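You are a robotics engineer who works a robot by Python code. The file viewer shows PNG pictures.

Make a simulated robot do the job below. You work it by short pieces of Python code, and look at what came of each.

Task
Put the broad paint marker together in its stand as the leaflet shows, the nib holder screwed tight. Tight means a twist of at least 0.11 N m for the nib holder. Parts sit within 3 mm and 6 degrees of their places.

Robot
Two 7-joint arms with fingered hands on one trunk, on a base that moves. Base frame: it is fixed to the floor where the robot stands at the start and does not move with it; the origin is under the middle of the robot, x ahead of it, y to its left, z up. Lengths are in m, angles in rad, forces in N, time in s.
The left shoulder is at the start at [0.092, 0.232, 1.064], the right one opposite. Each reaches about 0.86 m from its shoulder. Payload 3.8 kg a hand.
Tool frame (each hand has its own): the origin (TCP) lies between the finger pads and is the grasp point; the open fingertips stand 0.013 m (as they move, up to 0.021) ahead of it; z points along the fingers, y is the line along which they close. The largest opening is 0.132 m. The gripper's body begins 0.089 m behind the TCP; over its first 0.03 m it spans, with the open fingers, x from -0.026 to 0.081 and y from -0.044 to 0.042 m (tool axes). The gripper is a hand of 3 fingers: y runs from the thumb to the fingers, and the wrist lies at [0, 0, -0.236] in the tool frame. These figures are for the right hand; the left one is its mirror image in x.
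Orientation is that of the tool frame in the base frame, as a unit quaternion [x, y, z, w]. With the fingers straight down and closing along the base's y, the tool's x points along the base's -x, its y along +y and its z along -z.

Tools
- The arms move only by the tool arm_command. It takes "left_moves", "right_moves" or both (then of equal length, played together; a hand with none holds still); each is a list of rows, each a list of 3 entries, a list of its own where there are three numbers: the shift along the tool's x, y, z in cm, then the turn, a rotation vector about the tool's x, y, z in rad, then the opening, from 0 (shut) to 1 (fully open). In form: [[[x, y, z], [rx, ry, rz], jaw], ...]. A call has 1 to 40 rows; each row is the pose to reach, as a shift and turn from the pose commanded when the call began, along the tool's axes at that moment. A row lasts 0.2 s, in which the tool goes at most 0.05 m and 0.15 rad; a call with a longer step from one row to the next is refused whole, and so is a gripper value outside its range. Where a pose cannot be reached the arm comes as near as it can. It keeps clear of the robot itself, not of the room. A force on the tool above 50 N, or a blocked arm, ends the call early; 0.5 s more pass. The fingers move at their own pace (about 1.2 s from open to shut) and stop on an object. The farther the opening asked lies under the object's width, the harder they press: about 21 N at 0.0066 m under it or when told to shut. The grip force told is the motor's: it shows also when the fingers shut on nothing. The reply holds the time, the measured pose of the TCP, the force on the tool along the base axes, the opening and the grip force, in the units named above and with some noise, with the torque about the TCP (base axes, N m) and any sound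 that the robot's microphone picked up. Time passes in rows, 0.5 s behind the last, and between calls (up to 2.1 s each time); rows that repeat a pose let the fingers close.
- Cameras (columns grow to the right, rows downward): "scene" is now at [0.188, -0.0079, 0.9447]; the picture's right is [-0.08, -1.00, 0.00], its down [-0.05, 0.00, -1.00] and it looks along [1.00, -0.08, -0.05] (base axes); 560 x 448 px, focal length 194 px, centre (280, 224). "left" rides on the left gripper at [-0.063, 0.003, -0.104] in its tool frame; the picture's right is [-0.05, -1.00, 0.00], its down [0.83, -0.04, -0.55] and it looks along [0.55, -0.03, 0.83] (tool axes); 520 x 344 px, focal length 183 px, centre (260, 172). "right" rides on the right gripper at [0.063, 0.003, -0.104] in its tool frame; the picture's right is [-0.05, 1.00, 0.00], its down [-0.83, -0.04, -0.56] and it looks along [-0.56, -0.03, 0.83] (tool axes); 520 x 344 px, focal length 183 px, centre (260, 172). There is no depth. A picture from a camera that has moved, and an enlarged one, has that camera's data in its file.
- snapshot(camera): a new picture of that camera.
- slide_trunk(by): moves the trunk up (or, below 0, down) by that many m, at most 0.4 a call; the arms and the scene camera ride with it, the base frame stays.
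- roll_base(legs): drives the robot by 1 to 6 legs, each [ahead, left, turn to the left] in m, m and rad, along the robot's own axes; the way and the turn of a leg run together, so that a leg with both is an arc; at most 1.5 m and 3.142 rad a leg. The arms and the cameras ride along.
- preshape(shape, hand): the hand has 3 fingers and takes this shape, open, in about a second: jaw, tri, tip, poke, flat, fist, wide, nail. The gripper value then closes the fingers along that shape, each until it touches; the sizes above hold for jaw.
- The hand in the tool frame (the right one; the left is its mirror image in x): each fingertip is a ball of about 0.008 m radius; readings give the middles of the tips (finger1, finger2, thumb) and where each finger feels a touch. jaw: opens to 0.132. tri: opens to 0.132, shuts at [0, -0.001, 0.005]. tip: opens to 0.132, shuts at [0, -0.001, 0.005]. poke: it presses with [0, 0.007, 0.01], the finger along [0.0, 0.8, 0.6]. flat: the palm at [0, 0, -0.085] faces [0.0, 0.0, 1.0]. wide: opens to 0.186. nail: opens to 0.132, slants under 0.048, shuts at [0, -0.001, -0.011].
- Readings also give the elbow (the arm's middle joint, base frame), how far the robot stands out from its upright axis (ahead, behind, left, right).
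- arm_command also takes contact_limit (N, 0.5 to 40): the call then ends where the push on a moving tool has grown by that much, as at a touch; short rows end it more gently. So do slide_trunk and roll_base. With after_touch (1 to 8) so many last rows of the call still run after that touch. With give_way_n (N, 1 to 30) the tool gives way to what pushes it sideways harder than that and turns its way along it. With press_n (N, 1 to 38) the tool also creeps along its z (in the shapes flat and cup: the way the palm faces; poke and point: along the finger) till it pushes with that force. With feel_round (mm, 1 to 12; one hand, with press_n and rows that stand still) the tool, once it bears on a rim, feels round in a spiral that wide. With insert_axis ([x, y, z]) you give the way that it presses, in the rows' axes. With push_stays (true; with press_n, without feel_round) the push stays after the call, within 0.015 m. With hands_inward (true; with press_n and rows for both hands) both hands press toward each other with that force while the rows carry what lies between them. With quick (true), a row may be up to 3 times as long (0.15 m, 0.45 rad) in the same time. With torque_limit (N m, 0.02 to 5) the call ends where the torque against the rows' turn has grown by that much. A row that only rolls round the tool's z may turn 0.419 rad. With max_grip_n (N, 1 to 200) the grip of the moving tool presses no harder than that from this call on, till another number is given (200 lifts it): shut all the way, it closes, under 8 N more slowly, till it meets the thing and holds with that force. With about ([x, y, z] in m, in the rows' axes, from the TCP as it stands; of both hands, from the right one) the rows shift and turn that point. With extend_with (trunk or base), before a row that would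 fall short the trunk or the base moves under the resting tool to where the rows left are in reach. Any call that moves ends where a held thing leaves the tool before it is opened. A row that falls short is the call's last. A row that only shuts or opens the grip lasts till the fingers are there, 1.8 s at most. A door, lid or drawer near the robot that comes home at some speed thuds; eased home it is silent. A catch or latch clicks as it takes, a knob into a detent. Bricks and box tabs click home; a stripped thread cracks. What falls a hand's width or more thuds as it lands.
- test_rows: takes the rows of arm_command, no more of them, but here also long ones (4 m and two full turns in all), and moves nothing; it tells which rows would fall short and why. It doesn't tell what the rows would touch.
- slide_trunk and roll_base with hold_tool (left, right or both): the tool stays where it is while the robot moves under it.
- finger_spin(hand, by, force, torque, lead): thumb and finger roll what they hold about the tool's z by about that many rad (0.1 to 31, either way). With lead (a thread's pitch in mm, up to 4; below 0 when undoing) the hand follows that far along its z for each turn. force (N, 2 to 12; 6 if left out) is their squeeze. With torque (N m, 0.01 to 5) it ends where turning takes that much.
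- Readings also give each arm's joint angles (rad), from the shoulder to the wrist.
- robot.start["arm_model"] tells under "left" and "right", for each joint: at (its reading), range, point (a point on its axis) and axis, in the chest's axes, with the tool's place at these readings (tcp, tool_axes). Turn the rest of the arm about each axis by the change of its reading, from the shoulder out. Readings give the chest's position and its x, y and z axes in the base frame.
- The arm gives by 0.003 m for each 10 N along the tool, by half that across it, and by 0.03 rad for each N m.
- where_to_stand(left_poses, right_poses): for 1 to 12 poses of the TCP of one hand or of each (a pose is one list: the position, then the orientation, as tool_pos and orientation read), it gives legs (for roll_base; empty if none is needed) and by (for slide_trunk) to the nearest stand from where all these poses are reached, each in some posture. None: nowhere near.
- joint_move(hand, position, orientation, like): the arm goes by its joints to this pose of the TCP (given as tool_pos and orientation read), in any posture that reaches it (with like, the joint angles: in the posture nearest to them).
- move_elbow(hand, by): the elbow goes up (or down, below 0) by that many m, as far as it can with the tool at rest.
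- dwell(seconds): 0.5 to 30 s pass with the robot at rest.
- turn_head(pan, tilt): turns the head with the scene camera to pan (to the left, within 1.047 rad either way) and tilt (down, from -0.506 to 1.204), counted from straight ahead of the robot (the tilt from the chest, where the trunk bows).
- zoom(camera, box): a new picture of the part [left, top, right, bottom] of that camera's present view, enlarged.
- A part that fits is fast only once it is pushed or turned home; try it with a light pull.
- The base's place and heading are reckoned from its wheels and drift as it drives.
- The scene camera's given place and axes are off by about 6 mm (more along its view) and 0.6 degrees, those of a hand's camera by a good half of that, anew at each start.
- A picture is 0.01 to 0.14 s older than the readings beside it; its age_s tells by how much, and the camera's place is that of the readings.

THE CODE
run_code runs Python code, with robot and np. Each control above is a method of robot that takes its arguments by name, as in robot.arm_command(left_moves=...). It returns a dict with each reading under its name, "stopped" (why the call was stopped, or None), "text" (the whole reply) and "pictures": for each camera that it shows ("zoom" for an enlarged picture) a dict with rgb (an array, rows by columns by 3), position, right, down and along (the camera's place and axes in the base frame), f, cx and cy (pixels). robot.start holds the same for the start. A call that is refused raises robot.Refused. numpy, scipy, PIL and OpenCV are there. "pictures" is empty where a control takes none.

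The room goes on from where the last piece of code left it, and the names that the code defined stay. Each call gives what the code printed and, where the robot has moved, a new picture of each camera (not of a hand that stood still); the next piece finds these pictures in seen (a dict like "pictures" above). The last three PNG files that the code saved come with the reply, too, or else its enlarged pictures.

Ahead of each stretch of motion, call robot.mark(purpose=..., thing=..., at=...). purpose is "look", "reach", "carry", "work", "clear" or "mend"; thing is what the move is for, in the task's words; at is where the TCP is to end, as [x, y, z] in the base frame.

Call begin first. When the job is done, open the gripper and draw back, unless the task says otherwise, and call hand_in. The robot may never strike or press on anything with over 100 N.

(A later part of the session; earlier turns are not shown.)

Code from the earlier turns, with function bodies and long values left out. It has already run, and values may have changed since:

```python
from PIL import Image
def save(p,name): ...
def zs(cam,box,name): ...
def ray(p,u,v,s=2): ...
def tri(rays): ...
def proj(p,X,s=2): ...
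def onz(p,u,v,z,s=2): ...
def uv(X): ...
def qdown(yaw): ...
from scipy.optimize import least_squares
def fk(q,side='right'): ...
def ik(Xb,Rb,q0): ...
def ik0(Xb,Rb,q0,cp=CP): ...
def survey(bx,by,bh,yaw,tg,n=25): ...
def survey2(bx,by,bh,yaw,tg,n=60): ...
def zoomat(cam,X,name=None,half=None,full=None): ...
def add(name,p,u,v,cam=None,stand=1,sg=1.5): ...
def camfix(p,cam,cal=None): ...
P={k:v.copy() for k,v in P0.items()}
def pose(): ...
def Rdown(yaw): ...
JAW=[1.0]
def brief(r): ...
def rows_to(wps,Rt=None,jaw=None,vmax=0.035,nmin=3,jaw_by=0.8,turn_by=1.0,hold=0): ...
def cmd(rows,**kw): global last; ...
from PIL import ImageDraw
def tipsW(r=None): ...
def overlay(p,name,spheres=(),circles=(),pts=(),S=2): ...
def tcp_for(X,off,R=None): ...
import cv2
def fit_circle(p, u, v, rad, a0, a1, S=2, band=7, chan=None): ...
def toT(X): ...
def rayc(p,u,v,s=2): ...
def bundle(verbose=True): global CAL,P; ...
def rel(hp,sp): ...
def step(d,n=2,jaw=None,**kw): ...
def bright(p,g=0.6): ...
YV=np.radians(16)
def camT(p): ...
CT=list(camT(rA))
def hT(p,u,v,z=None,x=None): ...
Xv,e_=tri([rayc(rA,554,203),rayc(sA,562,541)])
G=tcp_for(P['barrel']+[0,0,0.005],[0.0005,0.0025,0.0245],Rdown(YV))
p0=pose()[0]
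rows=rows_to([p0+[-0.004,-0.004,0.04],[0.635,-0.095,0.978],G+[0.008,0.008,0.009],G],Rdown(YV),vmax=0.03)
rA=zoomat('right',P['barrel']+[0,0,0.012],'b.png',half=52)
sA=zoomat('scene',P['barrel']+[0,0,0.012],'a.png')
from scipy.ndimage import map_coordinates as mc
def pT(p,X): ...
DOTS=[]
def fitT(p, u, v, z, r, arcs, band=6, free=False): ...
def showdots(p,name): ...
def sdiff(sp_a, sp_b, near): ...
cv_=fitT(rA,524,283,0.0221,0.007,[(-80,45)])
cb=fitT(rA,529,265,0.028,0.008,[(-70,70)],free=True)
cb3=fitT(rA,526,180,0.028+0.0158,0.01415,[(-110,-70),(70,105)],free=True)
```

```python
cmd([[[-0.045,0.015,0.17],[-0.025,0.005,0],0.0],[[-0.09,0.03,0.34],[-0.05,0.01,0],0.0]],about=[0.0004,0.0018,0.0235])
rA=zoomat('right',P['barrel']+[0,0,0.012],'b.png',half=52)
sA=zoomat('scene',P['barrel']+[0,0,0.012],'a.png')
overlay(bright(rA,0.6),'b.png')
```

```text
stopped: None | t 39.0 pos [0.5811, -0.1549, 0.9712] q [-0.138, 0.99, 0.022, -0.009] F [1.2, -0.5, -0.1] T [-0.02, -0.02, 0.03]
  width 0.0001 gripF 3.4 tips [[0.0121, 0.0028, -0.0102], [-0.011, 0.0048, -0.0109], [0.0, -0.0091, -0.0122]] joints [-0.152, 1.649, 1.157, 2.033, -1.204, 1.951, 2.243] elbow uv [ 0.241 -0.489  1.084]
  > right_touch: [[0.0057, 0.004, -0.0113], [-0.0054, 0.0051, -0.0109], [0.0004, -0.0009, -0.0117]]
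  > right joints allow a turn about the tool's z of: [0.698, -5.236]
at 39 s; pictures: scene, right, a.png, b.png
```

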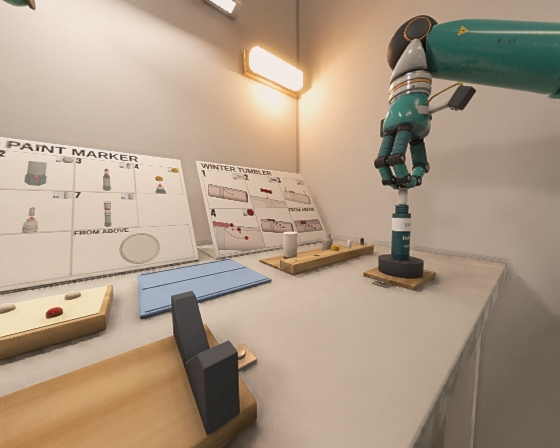

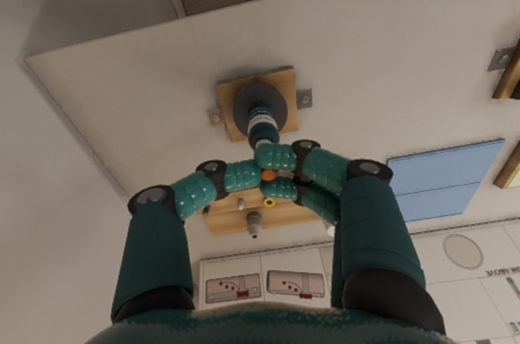

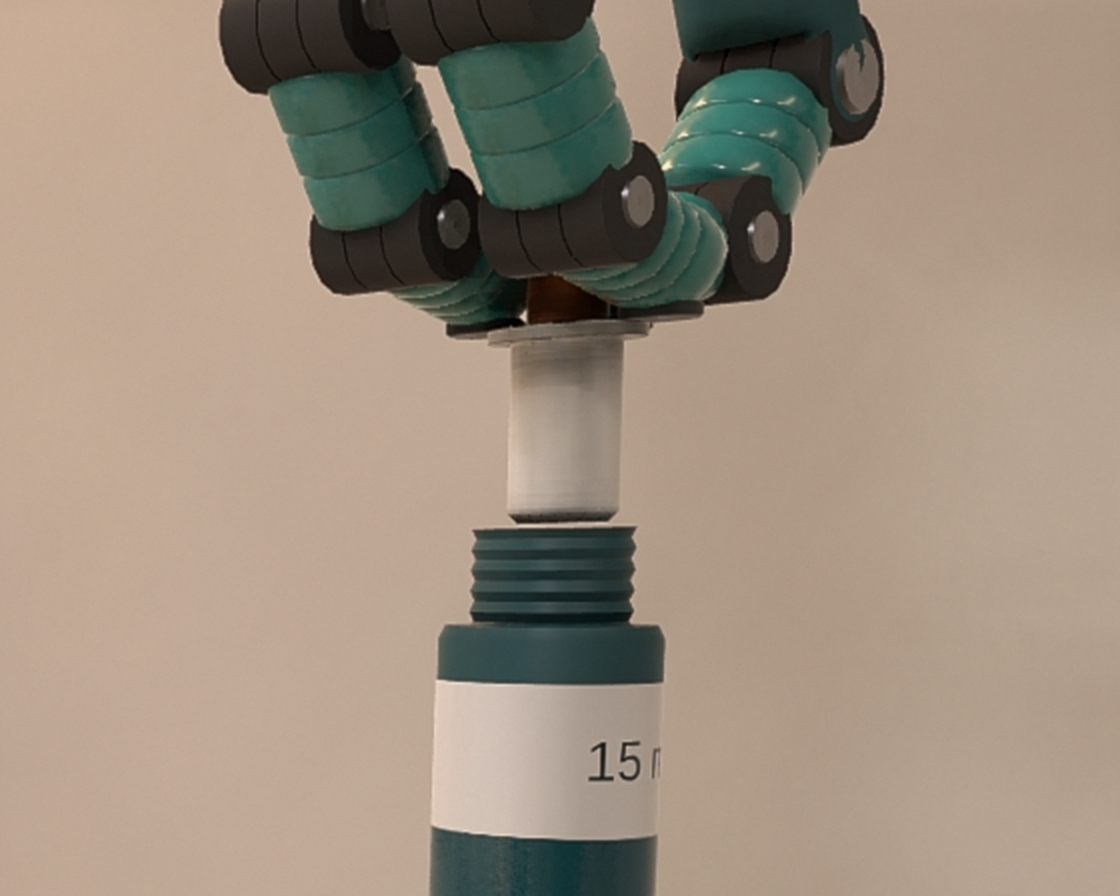

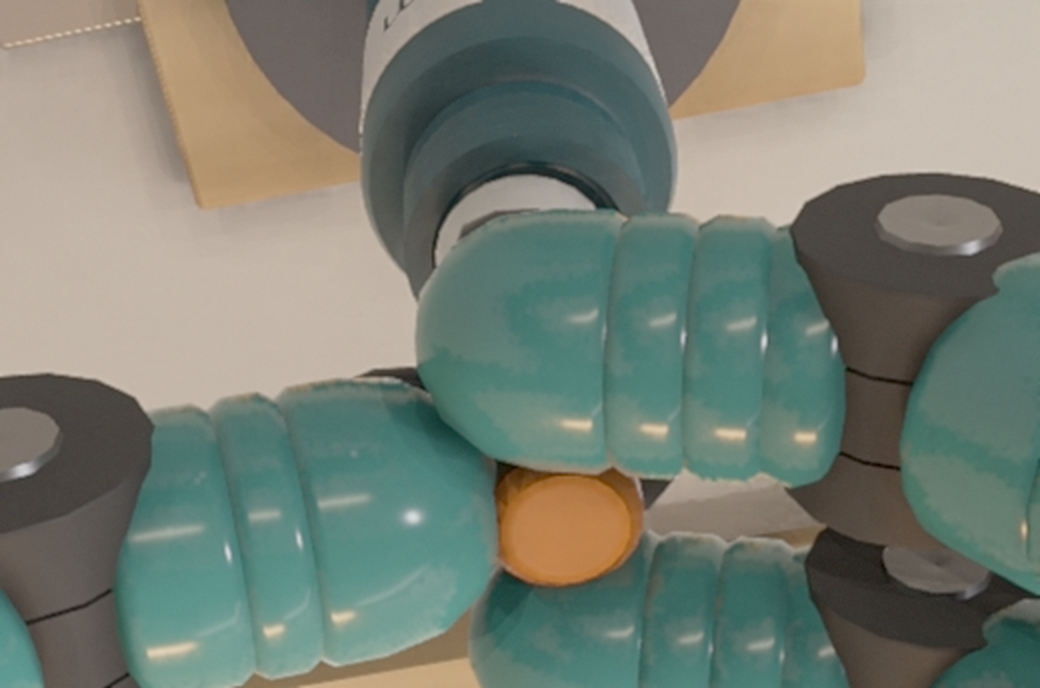

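```python
def insert(lat,depths,jaw=None,**kw):
    dn=pose()[1].inv().apply([0,0,-1.0]);j=JAW[0] if jaw is None else jaw
    return cmd([[list(map(float,(np.array([lat[0],lat[1],0])+dn*z)/10)),[0,0,0],j] for z in depths],**kw)
robot.mark(purpose='work',thing='valve of the paint marker',at=[0.582,-0.154,0.944])
insert([-1.15,0.15],[0.5,2.5,6,10,14,18,22,25,27,28.5],contact_limit=4)
rA=zoomat('right',P['barrel']+[0,0,0.005],'b.png',half=52)
sA=zoomat('scene',P['barrel']+[0,0,0.012],'a.png')
overlay(bright(rA,0.6),'b.png')
```

```text
stopped: None | t 41.5 pos [0.5842, -0.1528, 0.9446] q [-0.138, 0.99, 0.021, -0.008] F [-0.4, -0.6, 3.1] T [0.03, -0.02, 0.0]
  width 0.0001 gripF 4.3 tips [[0.0121, 0.0028, -0.0102], [-0.011, 0.0048, -0.0109], [0.0003, -0.0079, -0.0126]] joints [-0.171, 1.621, 1.098, 2.073, -1.253, 1.885, 2.231] elbow uv [ 0.229 -0.491  1.075]
  > right_touch: [[0.0053, 0.0042, -0.011], [-0.0053, 0.0042, -0.011], [0.0005, -0.0014, -0.0096]]
  > right joints allow a turn about the tool's z of: [0.698, -5.236]
  > heard: snap
at 41 s; pictures: scene, right, a.png, b.png
```

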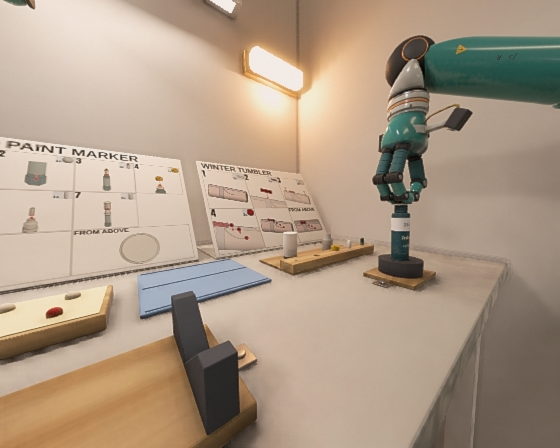

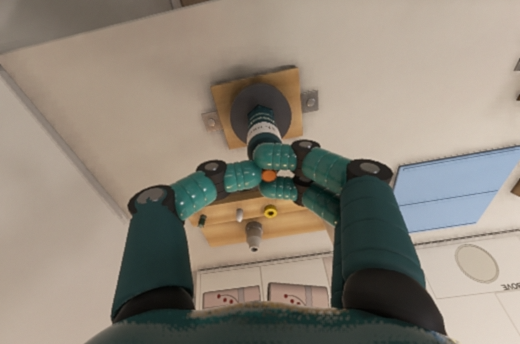

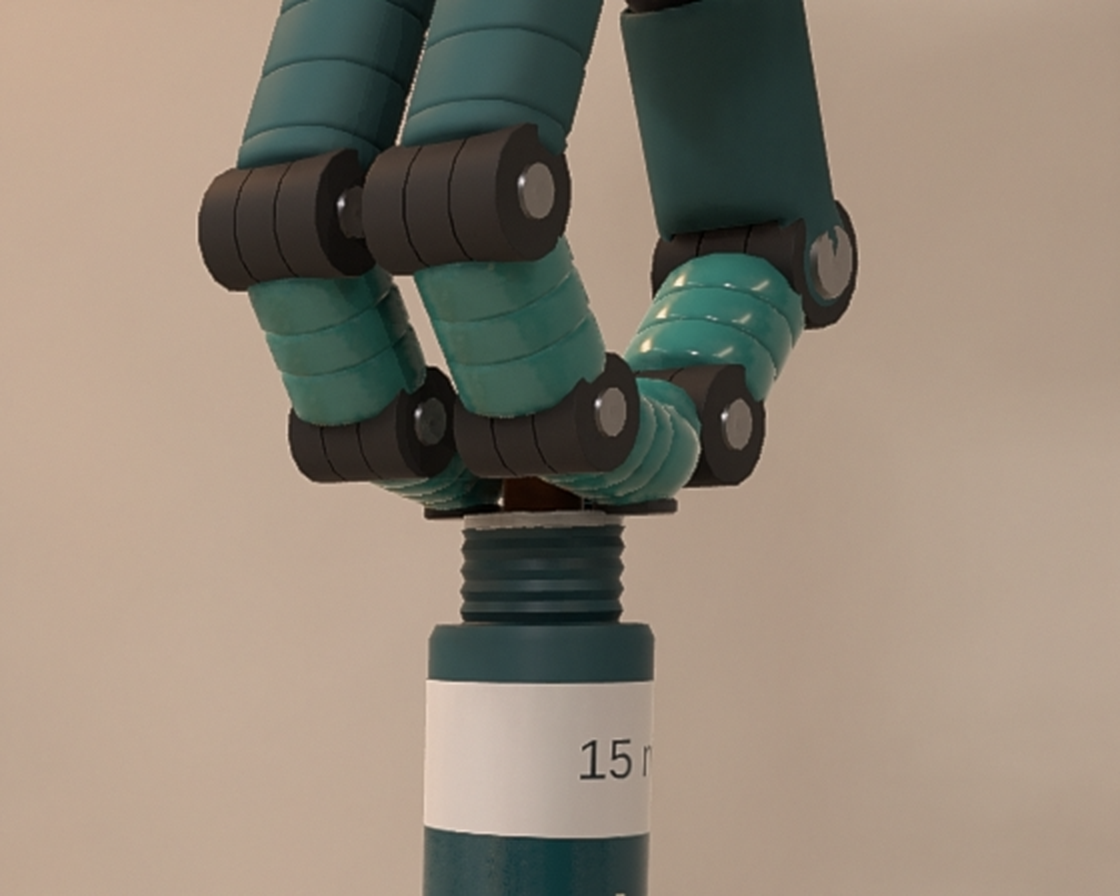

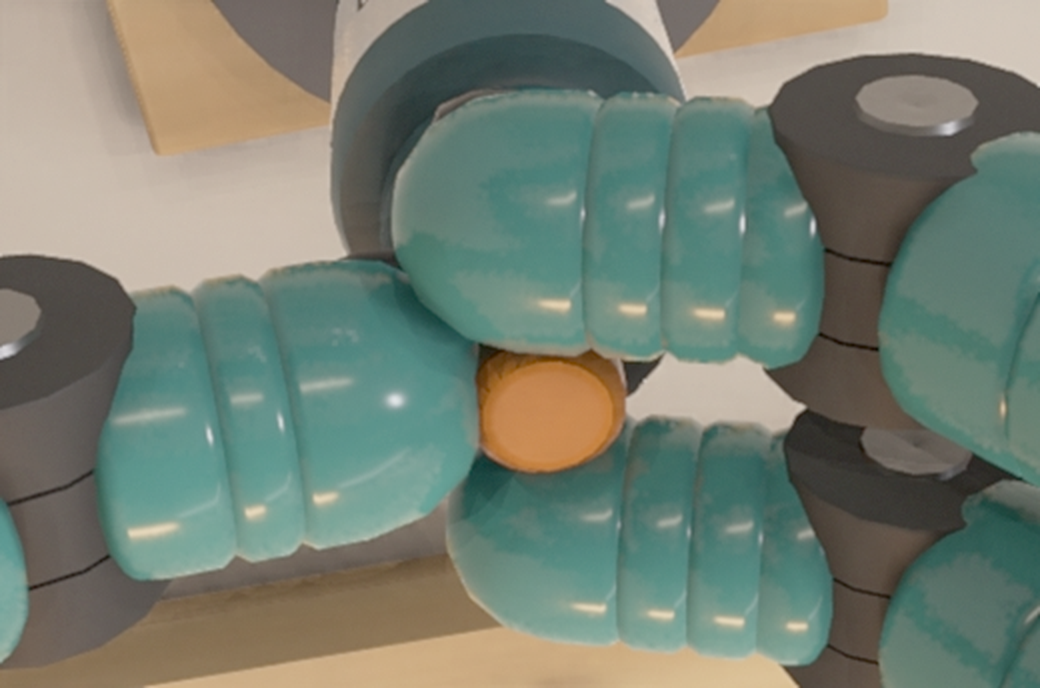

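```python
robot.mark(purpose='clear',thing='valve of the paint marker',at=[0.584,-0.153,0.965])
cmd([[[0,0,0.0],[0,0,0],0.028/0.132]])
rA=zoomat('right',P['barrel']+[0,0,0.005],'b.png',half=52)
sA=zoomat('scene',P['barrel']+[0,0,0.012],'a.png')
```

```text
stopped: None | t 43.0 pos [0.5837, -0.1523, 0.9428] q [-0.138, 0.99, 0.022, -0.007] F [0.1, 0.4, -0.6] T [0.01, 0.02, 0.01]
  width 0.0299 gripF 0.0 tips [[0.0117, 0.023, -0.0106], [-0.0115, 0.0231, -0.0112], [-0.0007, -0.0234, -0.0122]] joints [-0.173, 1.62, 1.096, 2.073, -1.253, 1.883, 2.231] elbow uv [ 0.229 -0.491  1.075]
  > right_mean force: [-0.08, -0.28, 1.51]
  > right joints allow a turn about the tool's z of: [0.698, -5.236]
at 43 s; pictures: scene, right, b.png, a.png
```

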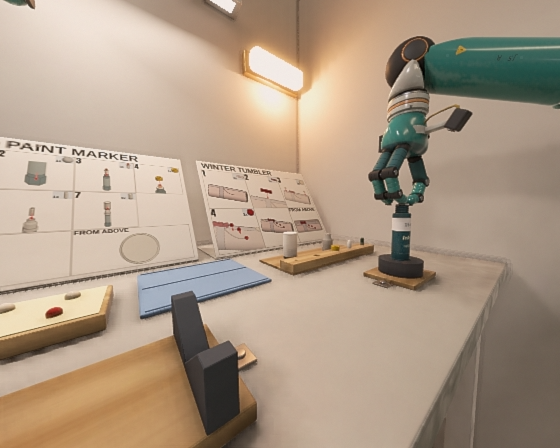

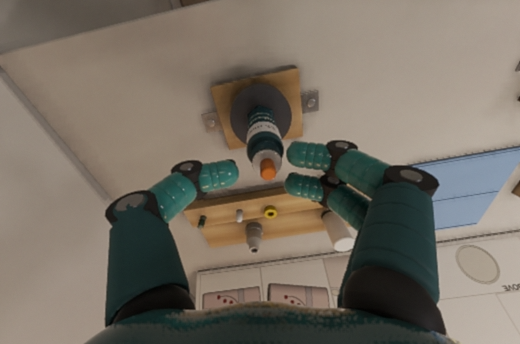

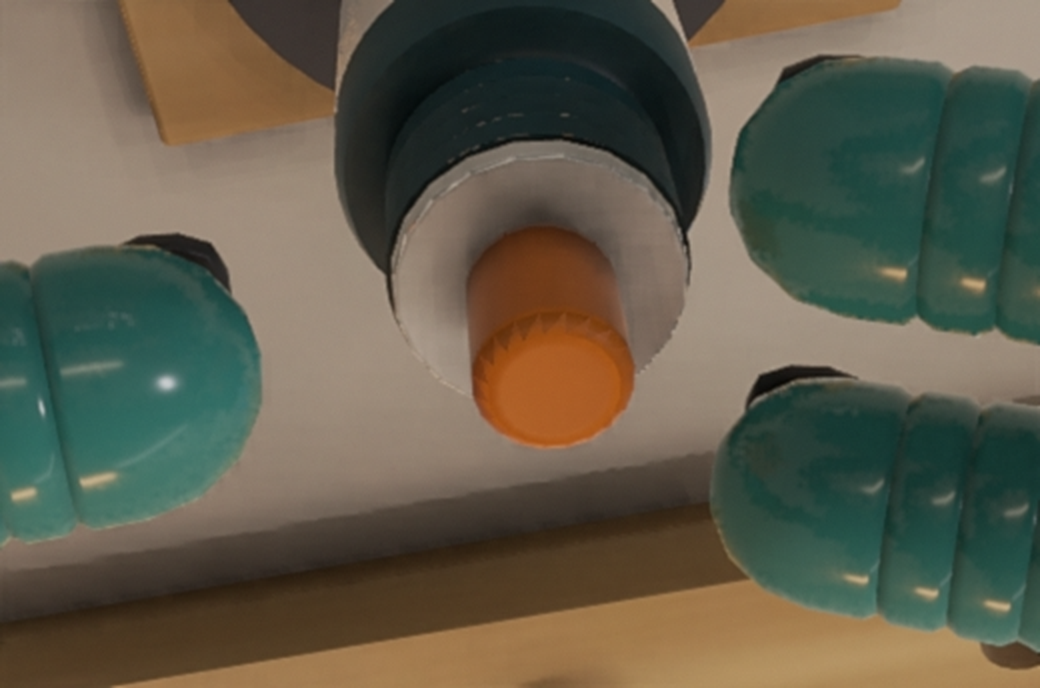

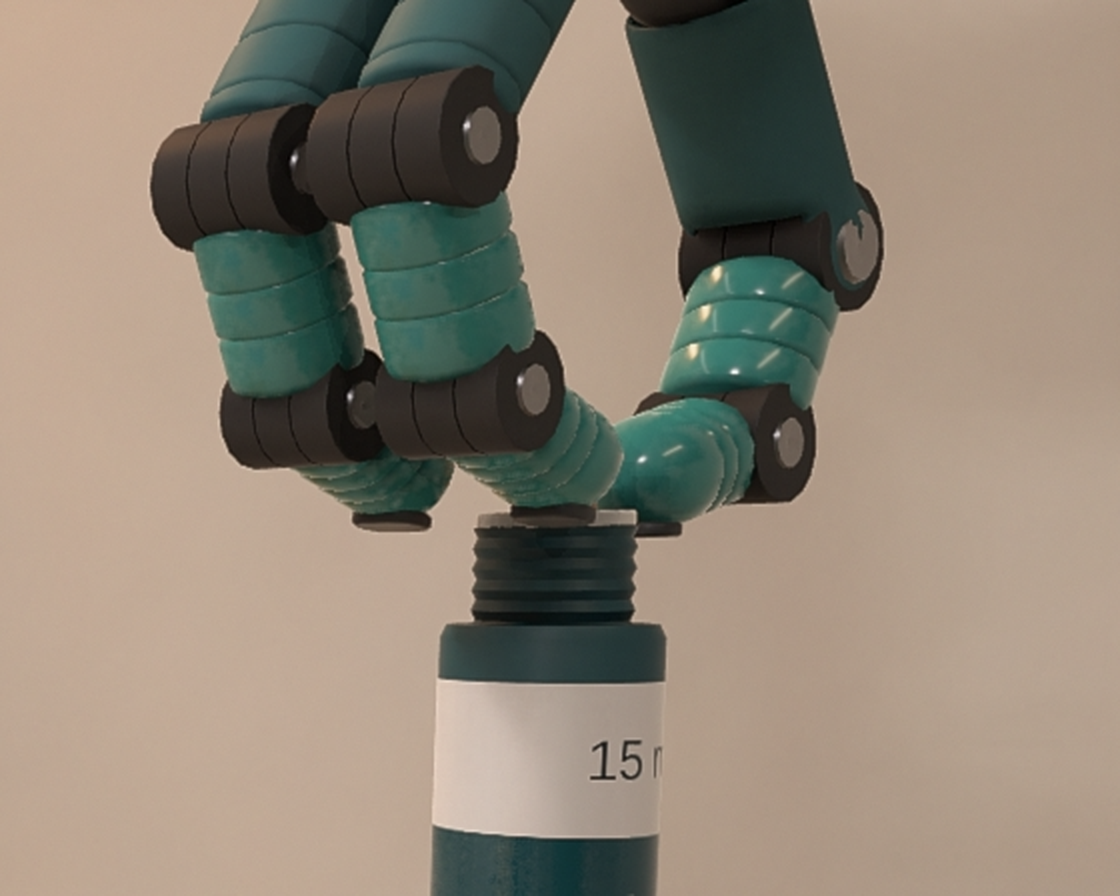

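```python
YR=np.radians(-13)
G=tcp_for(P['ring'],[0,0.0018,0],Rdown(YR));G[2]=0.8425
robot.mark(purpose='reach',thing='yellow sponge ring of the paint marker',at=[float(x) for x in G])
p0=pose()[0]
rows=rows_to([p0+[0.001,0,0.022],p0+[0.035,0.012,0.03],[0.69,-0.113,0.925],G+[-0.003,-0.001,0.035],G],Rdown(YR),vmax=0.03,turn_by=0.75)
print(len(rows),robot.test_rows(right_moves=rows)['text'])
cmd(rows)
print(toT(P['ring']))
rA=zoomat('right',P['ring']+[0,0,-0.003],'b.png',half=52)
sA=zoomat('scene',P['ring']+[0,0,0.01],'a.png')
```

```text
13 every row is in reach
right fingertips at the last pose, as now bent (base frame): [[0.713, -0.08, 0.855], [0.736, -0.087, 0.855], [0.714, -0.128, 0.856]]
stopped: None | t 46.1 pos [0.7201, -0.1074, 0.8438] q [0.113, 0.994, 0.001, -0.002] F [-0.3, -0.2, 0.0] T [0.0, 0.02, -0.05]
  width 0.0288 gripF 0.0 tips [[0.0119, 0.0213, -0.0117], [-0.0115, 0.0231, -0.0112], [-0.0007, -0.0234, -0.0122]] joints [-0.559, 2.138, 0.86, 1.627, -1.187, 1.269, 2.51] elbow uv [ 0.348 -0.44   1.159]
  > right joints allow a turn about the tool's z of: [0.524, -5.411]
[ 0.0005  0.0049 -0.0071]
at 46 s; pictures: scene, right, b.png, a.png
```

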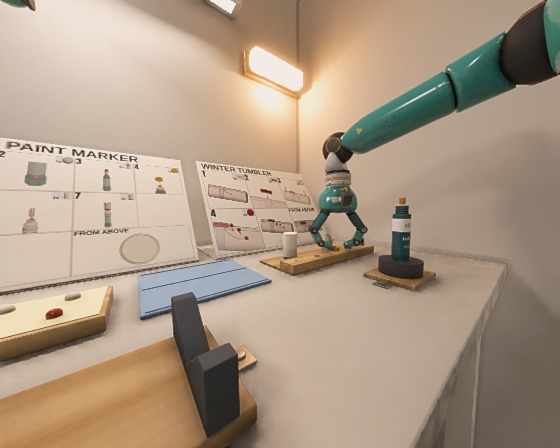

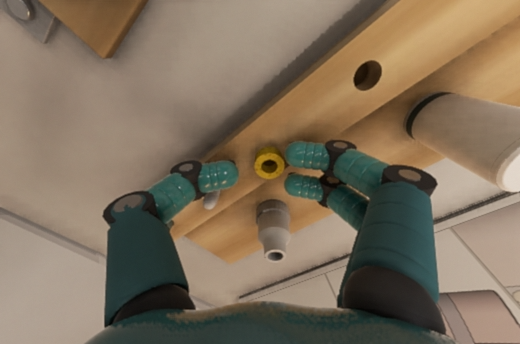

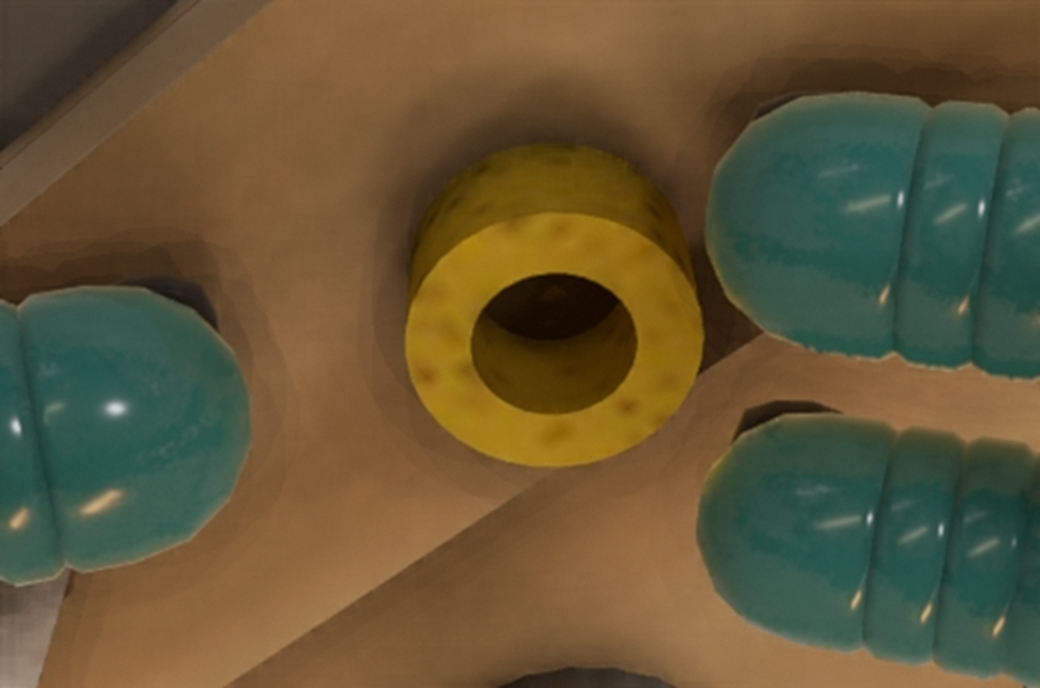

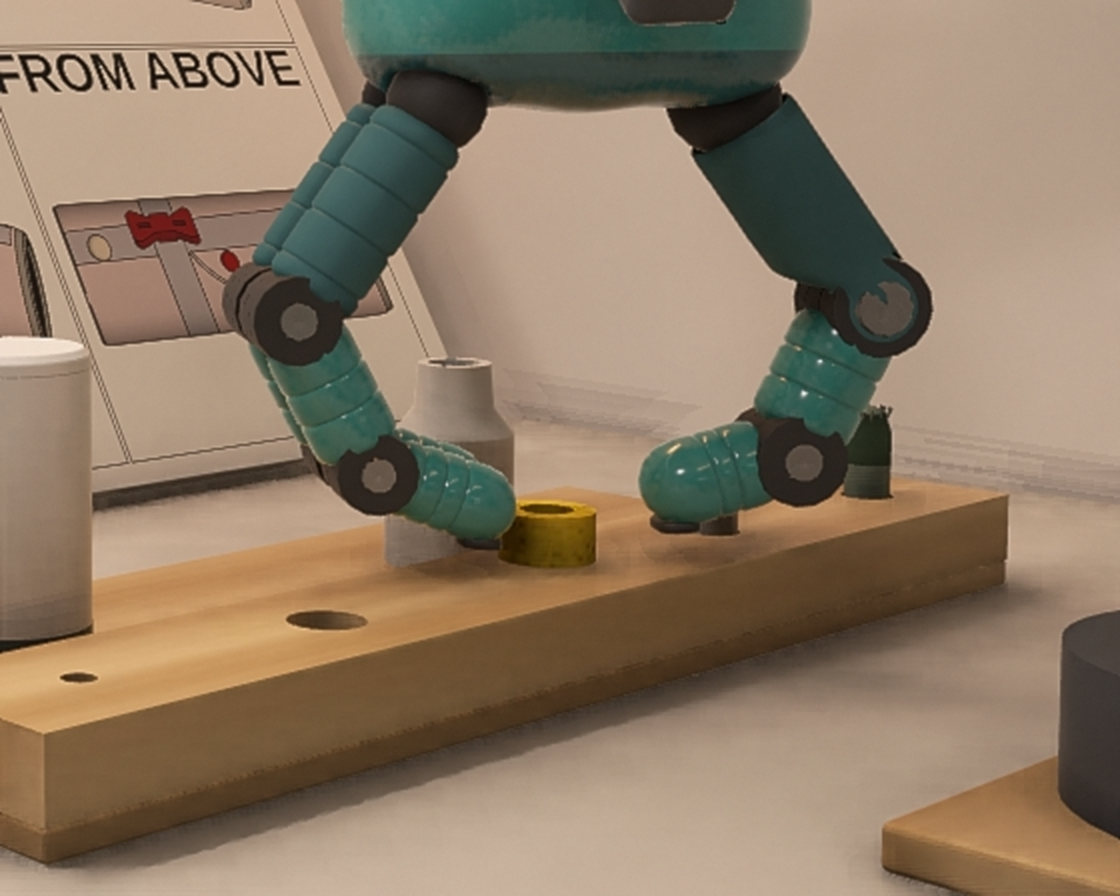

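```python
cr=fitT(rA,554,342,-0.0072,0.0055,[(0,360)],free=True);DOTS.clear()
lat=(cr[:2]-[0,0.0018])*1000;print(lat)
insert(lat,[2.5,4.5,5,5,5],press_n=3)
rA=zoomat('right',P['ring']+[0,0,-0.003],'b.png',half=52)
sA=zoomat('scene',P['ring']+[0,0,0.01],'a.png')
print(toT(P['ring']))
```

```text
fit [ 1.4206  4.6396 -7.2   ] r 5.35 rms 0.016
[1.4206 2.8396]
stopped: None | t 47.5 pos [0.7195, -0.1041, 0.8388] q [0.114, 0.993, 0.001, -0.002] F [0.6, -0.3, 4.0] T [-0.04, 0.02, 0.01]
  width 0.0282 gripF 0.1 tips [[0.0119, 0.0213, -0.0117], [-0.0115, 0.0231, -0.0112], [-0.0007, -0.0234, -0.0122]] joints [-0.569, 2.149, 0.852, 1.632, -1.185, 1.248, 2.519] elbow uv [ 0.351 -0.437  1.16 ]
  > right_mean force: [0.08, -0.3, 4.99]
  > right_touch: [[0.0097, 0.0173, -0.003], -, [0.0001, -0.0232, -0.003]]
  > right joints allow a turn about the tool's z of: [0.524, -5.411]
[-0.0008  0.0018 -0.0121]
at 48 s; pictures: scene, right, b.png, a.png
```

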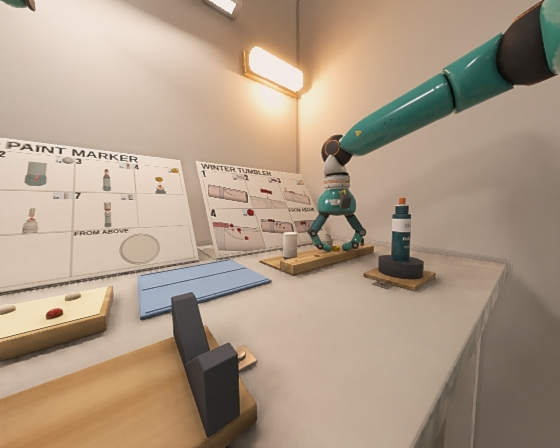

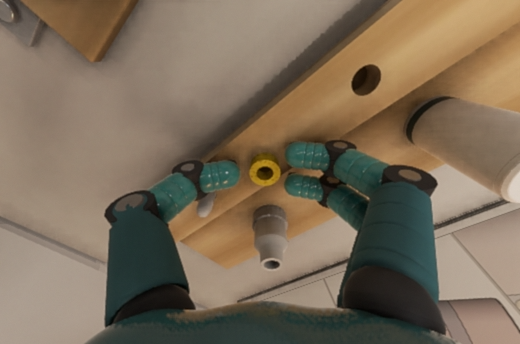

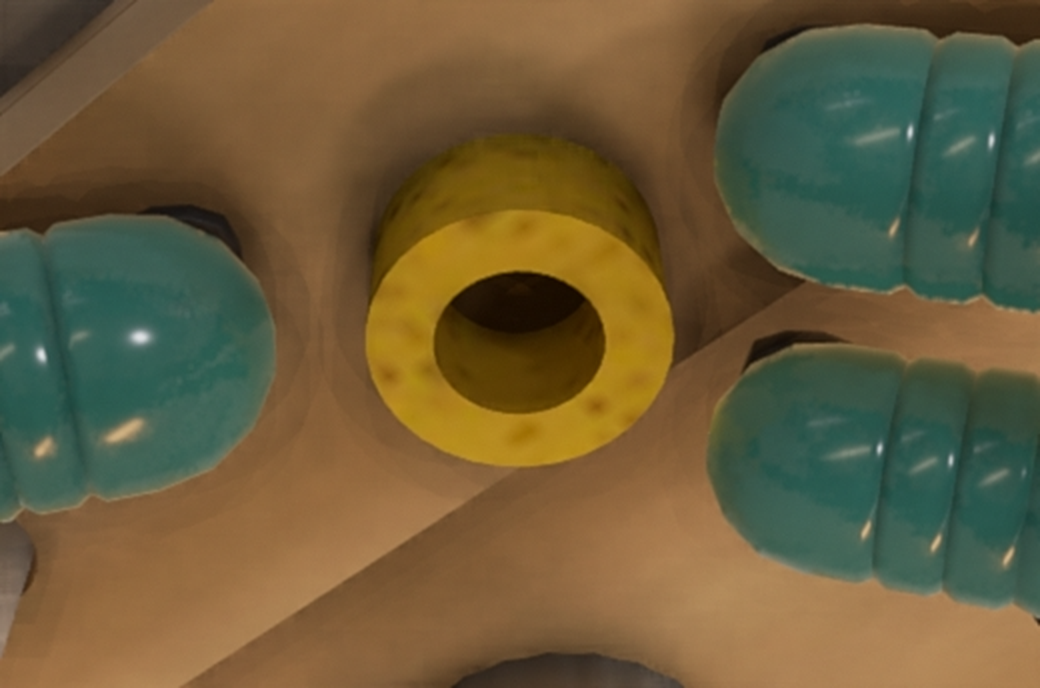

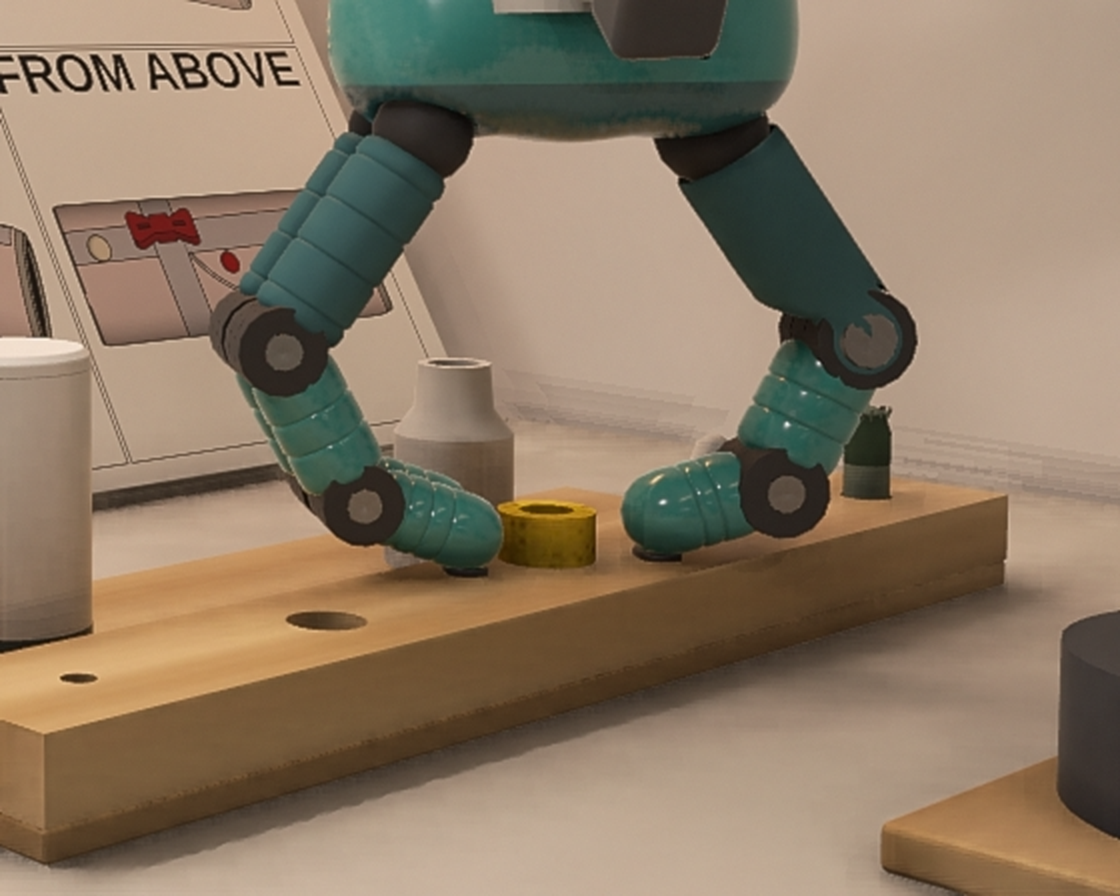

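```python
cmd([[[0,0,0],[0,0,0],0.0]]*6,press_n=2,max_grip_n=4)
rA=zoomat('right',P['ring']+[0,0,-0.003],'b.png',half=52)
sA=zoomat('scene',P['ring']+[0,0,0.01],'a.png')
```

```text
stopped: None | t 49.2 pos [0.7196, -0.1039, 0.8384] q [0.114, 0.993, 0.001, -0.002] F [0.0, 0.0, 0.7] T [-0.02, -0.02, -0.03]
  width 0.0107 gripF 4.0 tips [[0.0119, 0.0049, -0.0115], [-0.0119, 0.0198, -0.0127], [0.0005, -0.0136, -0.0137]] joints [-0.569, 2.149, 0.852, 1.632, -1.185, 1.246, 2.519] elbow uv [ 0.352 -0.435  1.159]
  > right_mean force: [0.19, -0.28, 2.28]
  > right_touch: [-, [-0.0088, 0.0132, -0.0123], [-0.0012, -0.007, -0.0102]]
  > right joints allow a turn about the tool's z of: [0.524, -5.411]
at 49 s; pictures: scene, right, b.png, a.png
```

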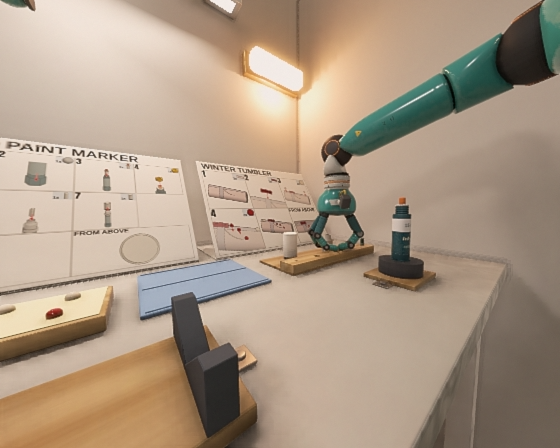

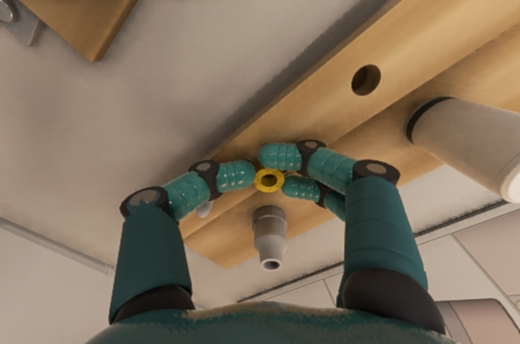

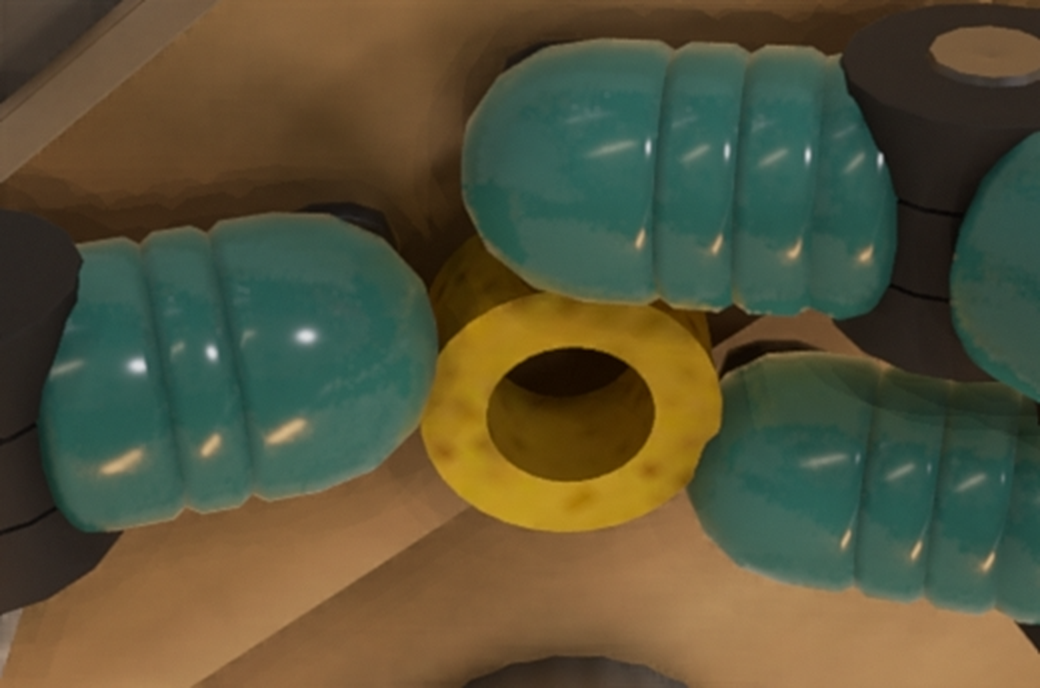

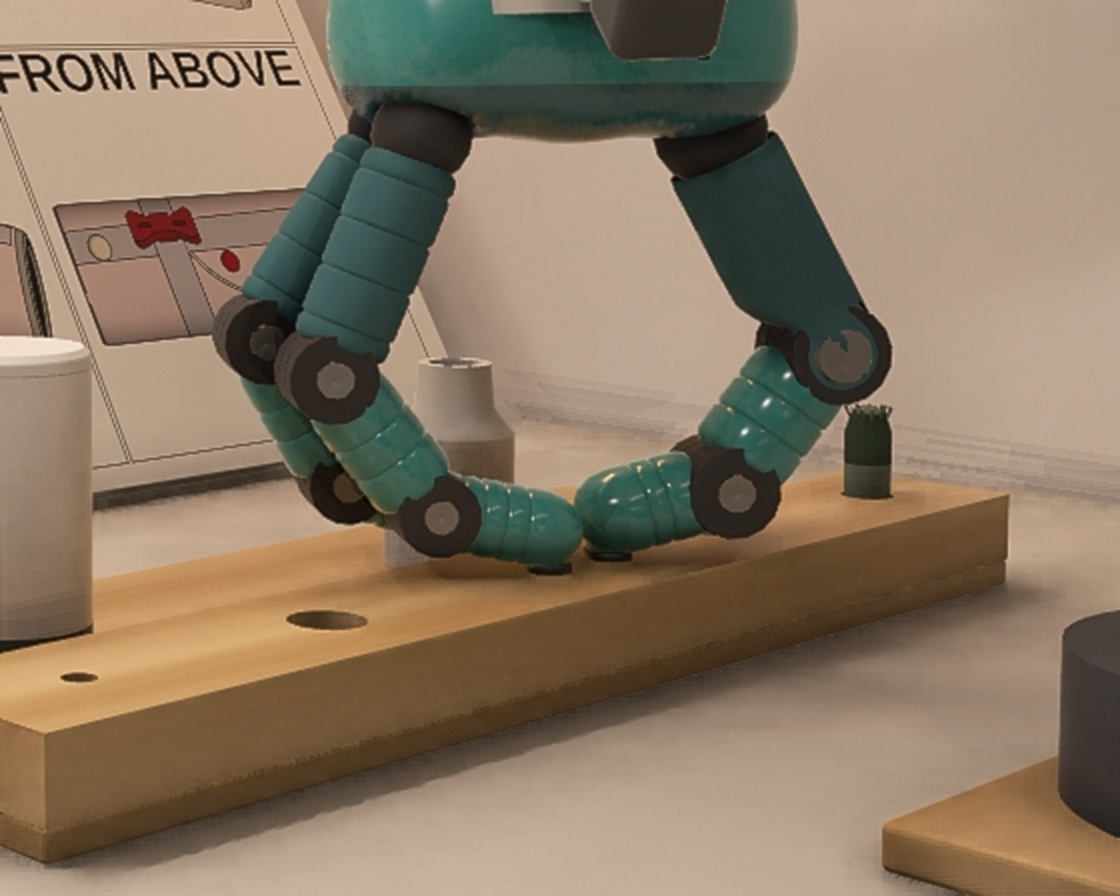

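```python
robot.mark(purpose='carry',thing='yellow sponge ring of the paint marker',at=[0.576,-0.154,0.960])
cmd([[[0,0,-z],[0,0,0],0.0] for z in (0.3,0.8,1.3)])
rA=zoomat('right',pose()[0]+[0.004,0,0.008],'b.png',half=52)
sA=zoomat('scene',P['ring']+[0,0,0.01],'a.png')
```

```text
stopped: None | t 50.3 pos [0.7186, -0.1025, 0.8505] q [0.113, 0.994, 0.001, -0.002] F [-0.2, 0.1, -0.2] T [0.01, 0.03, -0.01]
  width 0.0083 gripF 3.5 tips [[0.0118, 0.0051, -0.0104], [-0.012, 0.0185, -0.011], [0.0004, -0.0117, -0.0118]] joints [-0.538, 2.138, 0.857, 1.635, -1.185, 1.283, 2.52] elbow uv [ 0.346 -0.434  1.159]
  > right_touch: [[0.0032, 0.0044, -0.011], [-0.0091, 0.0136, -0.0115], [-0.0025, -0.0046, -0.0122]]
  > right joints allow a turn about the tool's z of: [0.524, -5.411]
at 50 s; pictures: scene, right, b.png, a.png
```

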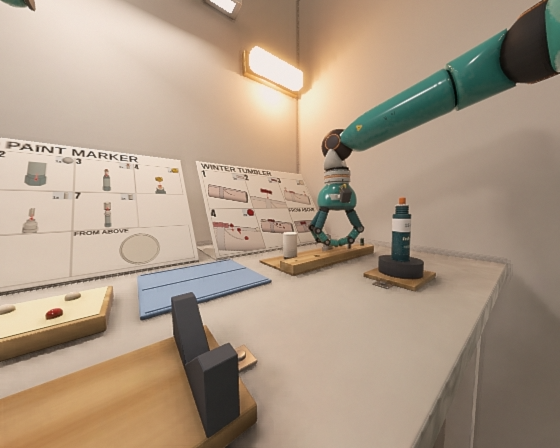

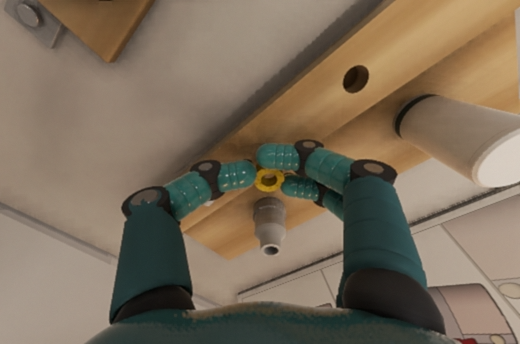

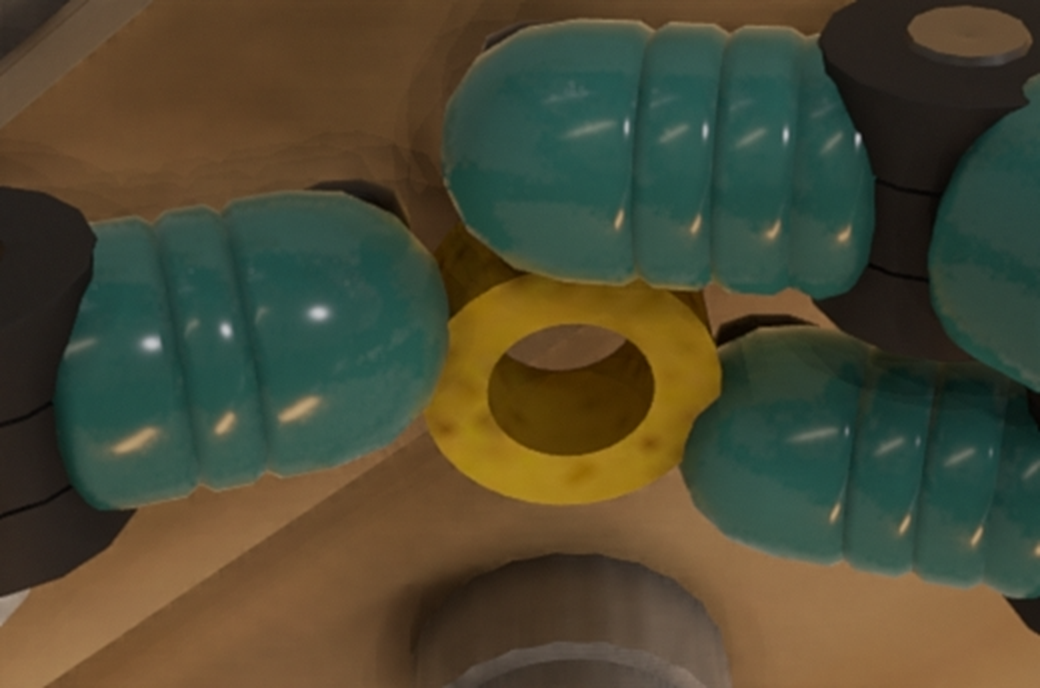

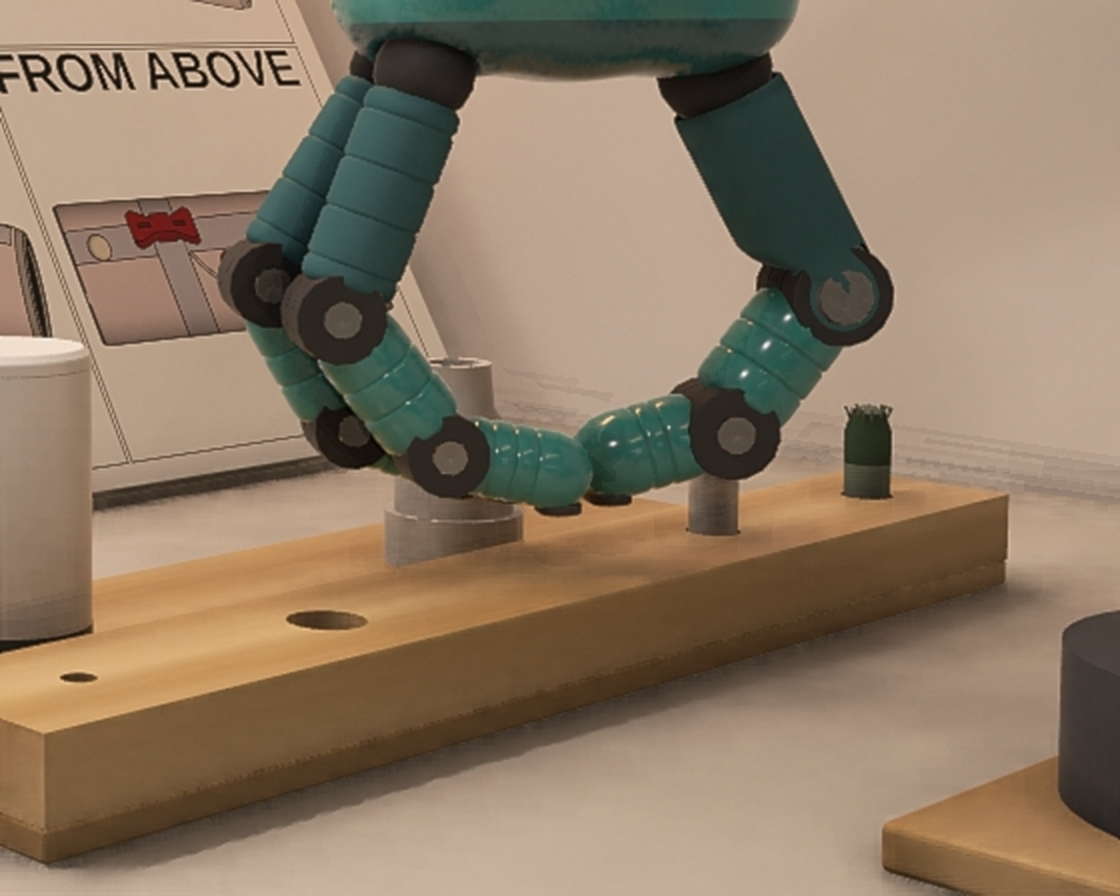

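```python
cr=fitT(rA,571,389,-0.013,0.0055,[(0,360)],free=True)
cr2=fitT(rA,571,389,-0.013,0.0099,[(120,240)],free=True)
crb=fitT(rA,566,302,-0.003,0.0054,[(140,220)])
DOTS.clear()
STEM=P['barrel']+[0,0,0.0138]
G=tcp_for(STEM+[0,0,0.0045],[cr[0],cr[1],-0.003],Rdown(YR));print(G)
p0=pose()[0]
rows=rows_to([p0+[-0.005,-0.002,0.04],[0.655,-0.128,0.965],G+[0.012,0.004,0.012],G],Rdown(YR),vmax=0.03)
print(len(rows),robot.test_rows(right_moves=rows)['text'])
cmd(rows)
rA=zoomat('right',STEM+[0,0,0.0],'b.png',half=60)
sA=zoomat('scene',P['barrel']+[0,0,0.012],'a.png')
overlay(bright(rA,0.6),'b.png')
```

```text
fit [ -5.1206   4.1063 -13.    ] r 5.28 rms 0.067
  fit [ -5.1407   3.7781 -13.    ] r 9.36 rms 0.1
  fit [-5.2292  3.6838 -3.    ] r 5.4 rms 0.023
[ 0.5753 -0.1535  0.9613]
12 every row is in reach
right fingertips at the last pose, as now bent (base frame): [[0.565, -0.147, 0.972], [0.592, -0.139, 0.972], [0.573, -0.166, 0.973]]
stopped: None | t 53.2 pos [0.5761, -0.1556, 0.961] q [0.114, 0.994, -0.002, -0.001] F [0.3, 0.2, 0.4] T [-0.01, 0.0, 0.01]
  width 0.0076 gripF 4.1 tips [[0.0126, 0.0038, -0.0111], [-0.012, 0.0185, -0.011], [0.0004, -0.0117, -0.0118]] joints [-0.276, 1.646, 1.255, 2.094, -1.229, 1.923, 2.768] elbow uv [ 0.233 -0.488  1.086]
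  > right_touch: [[0.0034, 0.0041, -0.0106], [-0.0083, 0.0125, -0.0111], [-0.002, -0.0046, -0.0123]]
  > right joints allow a turn about the tool's z of: [0.175, -5.76]
at 53 s; pictures: scene, right, a.png, b.png
```

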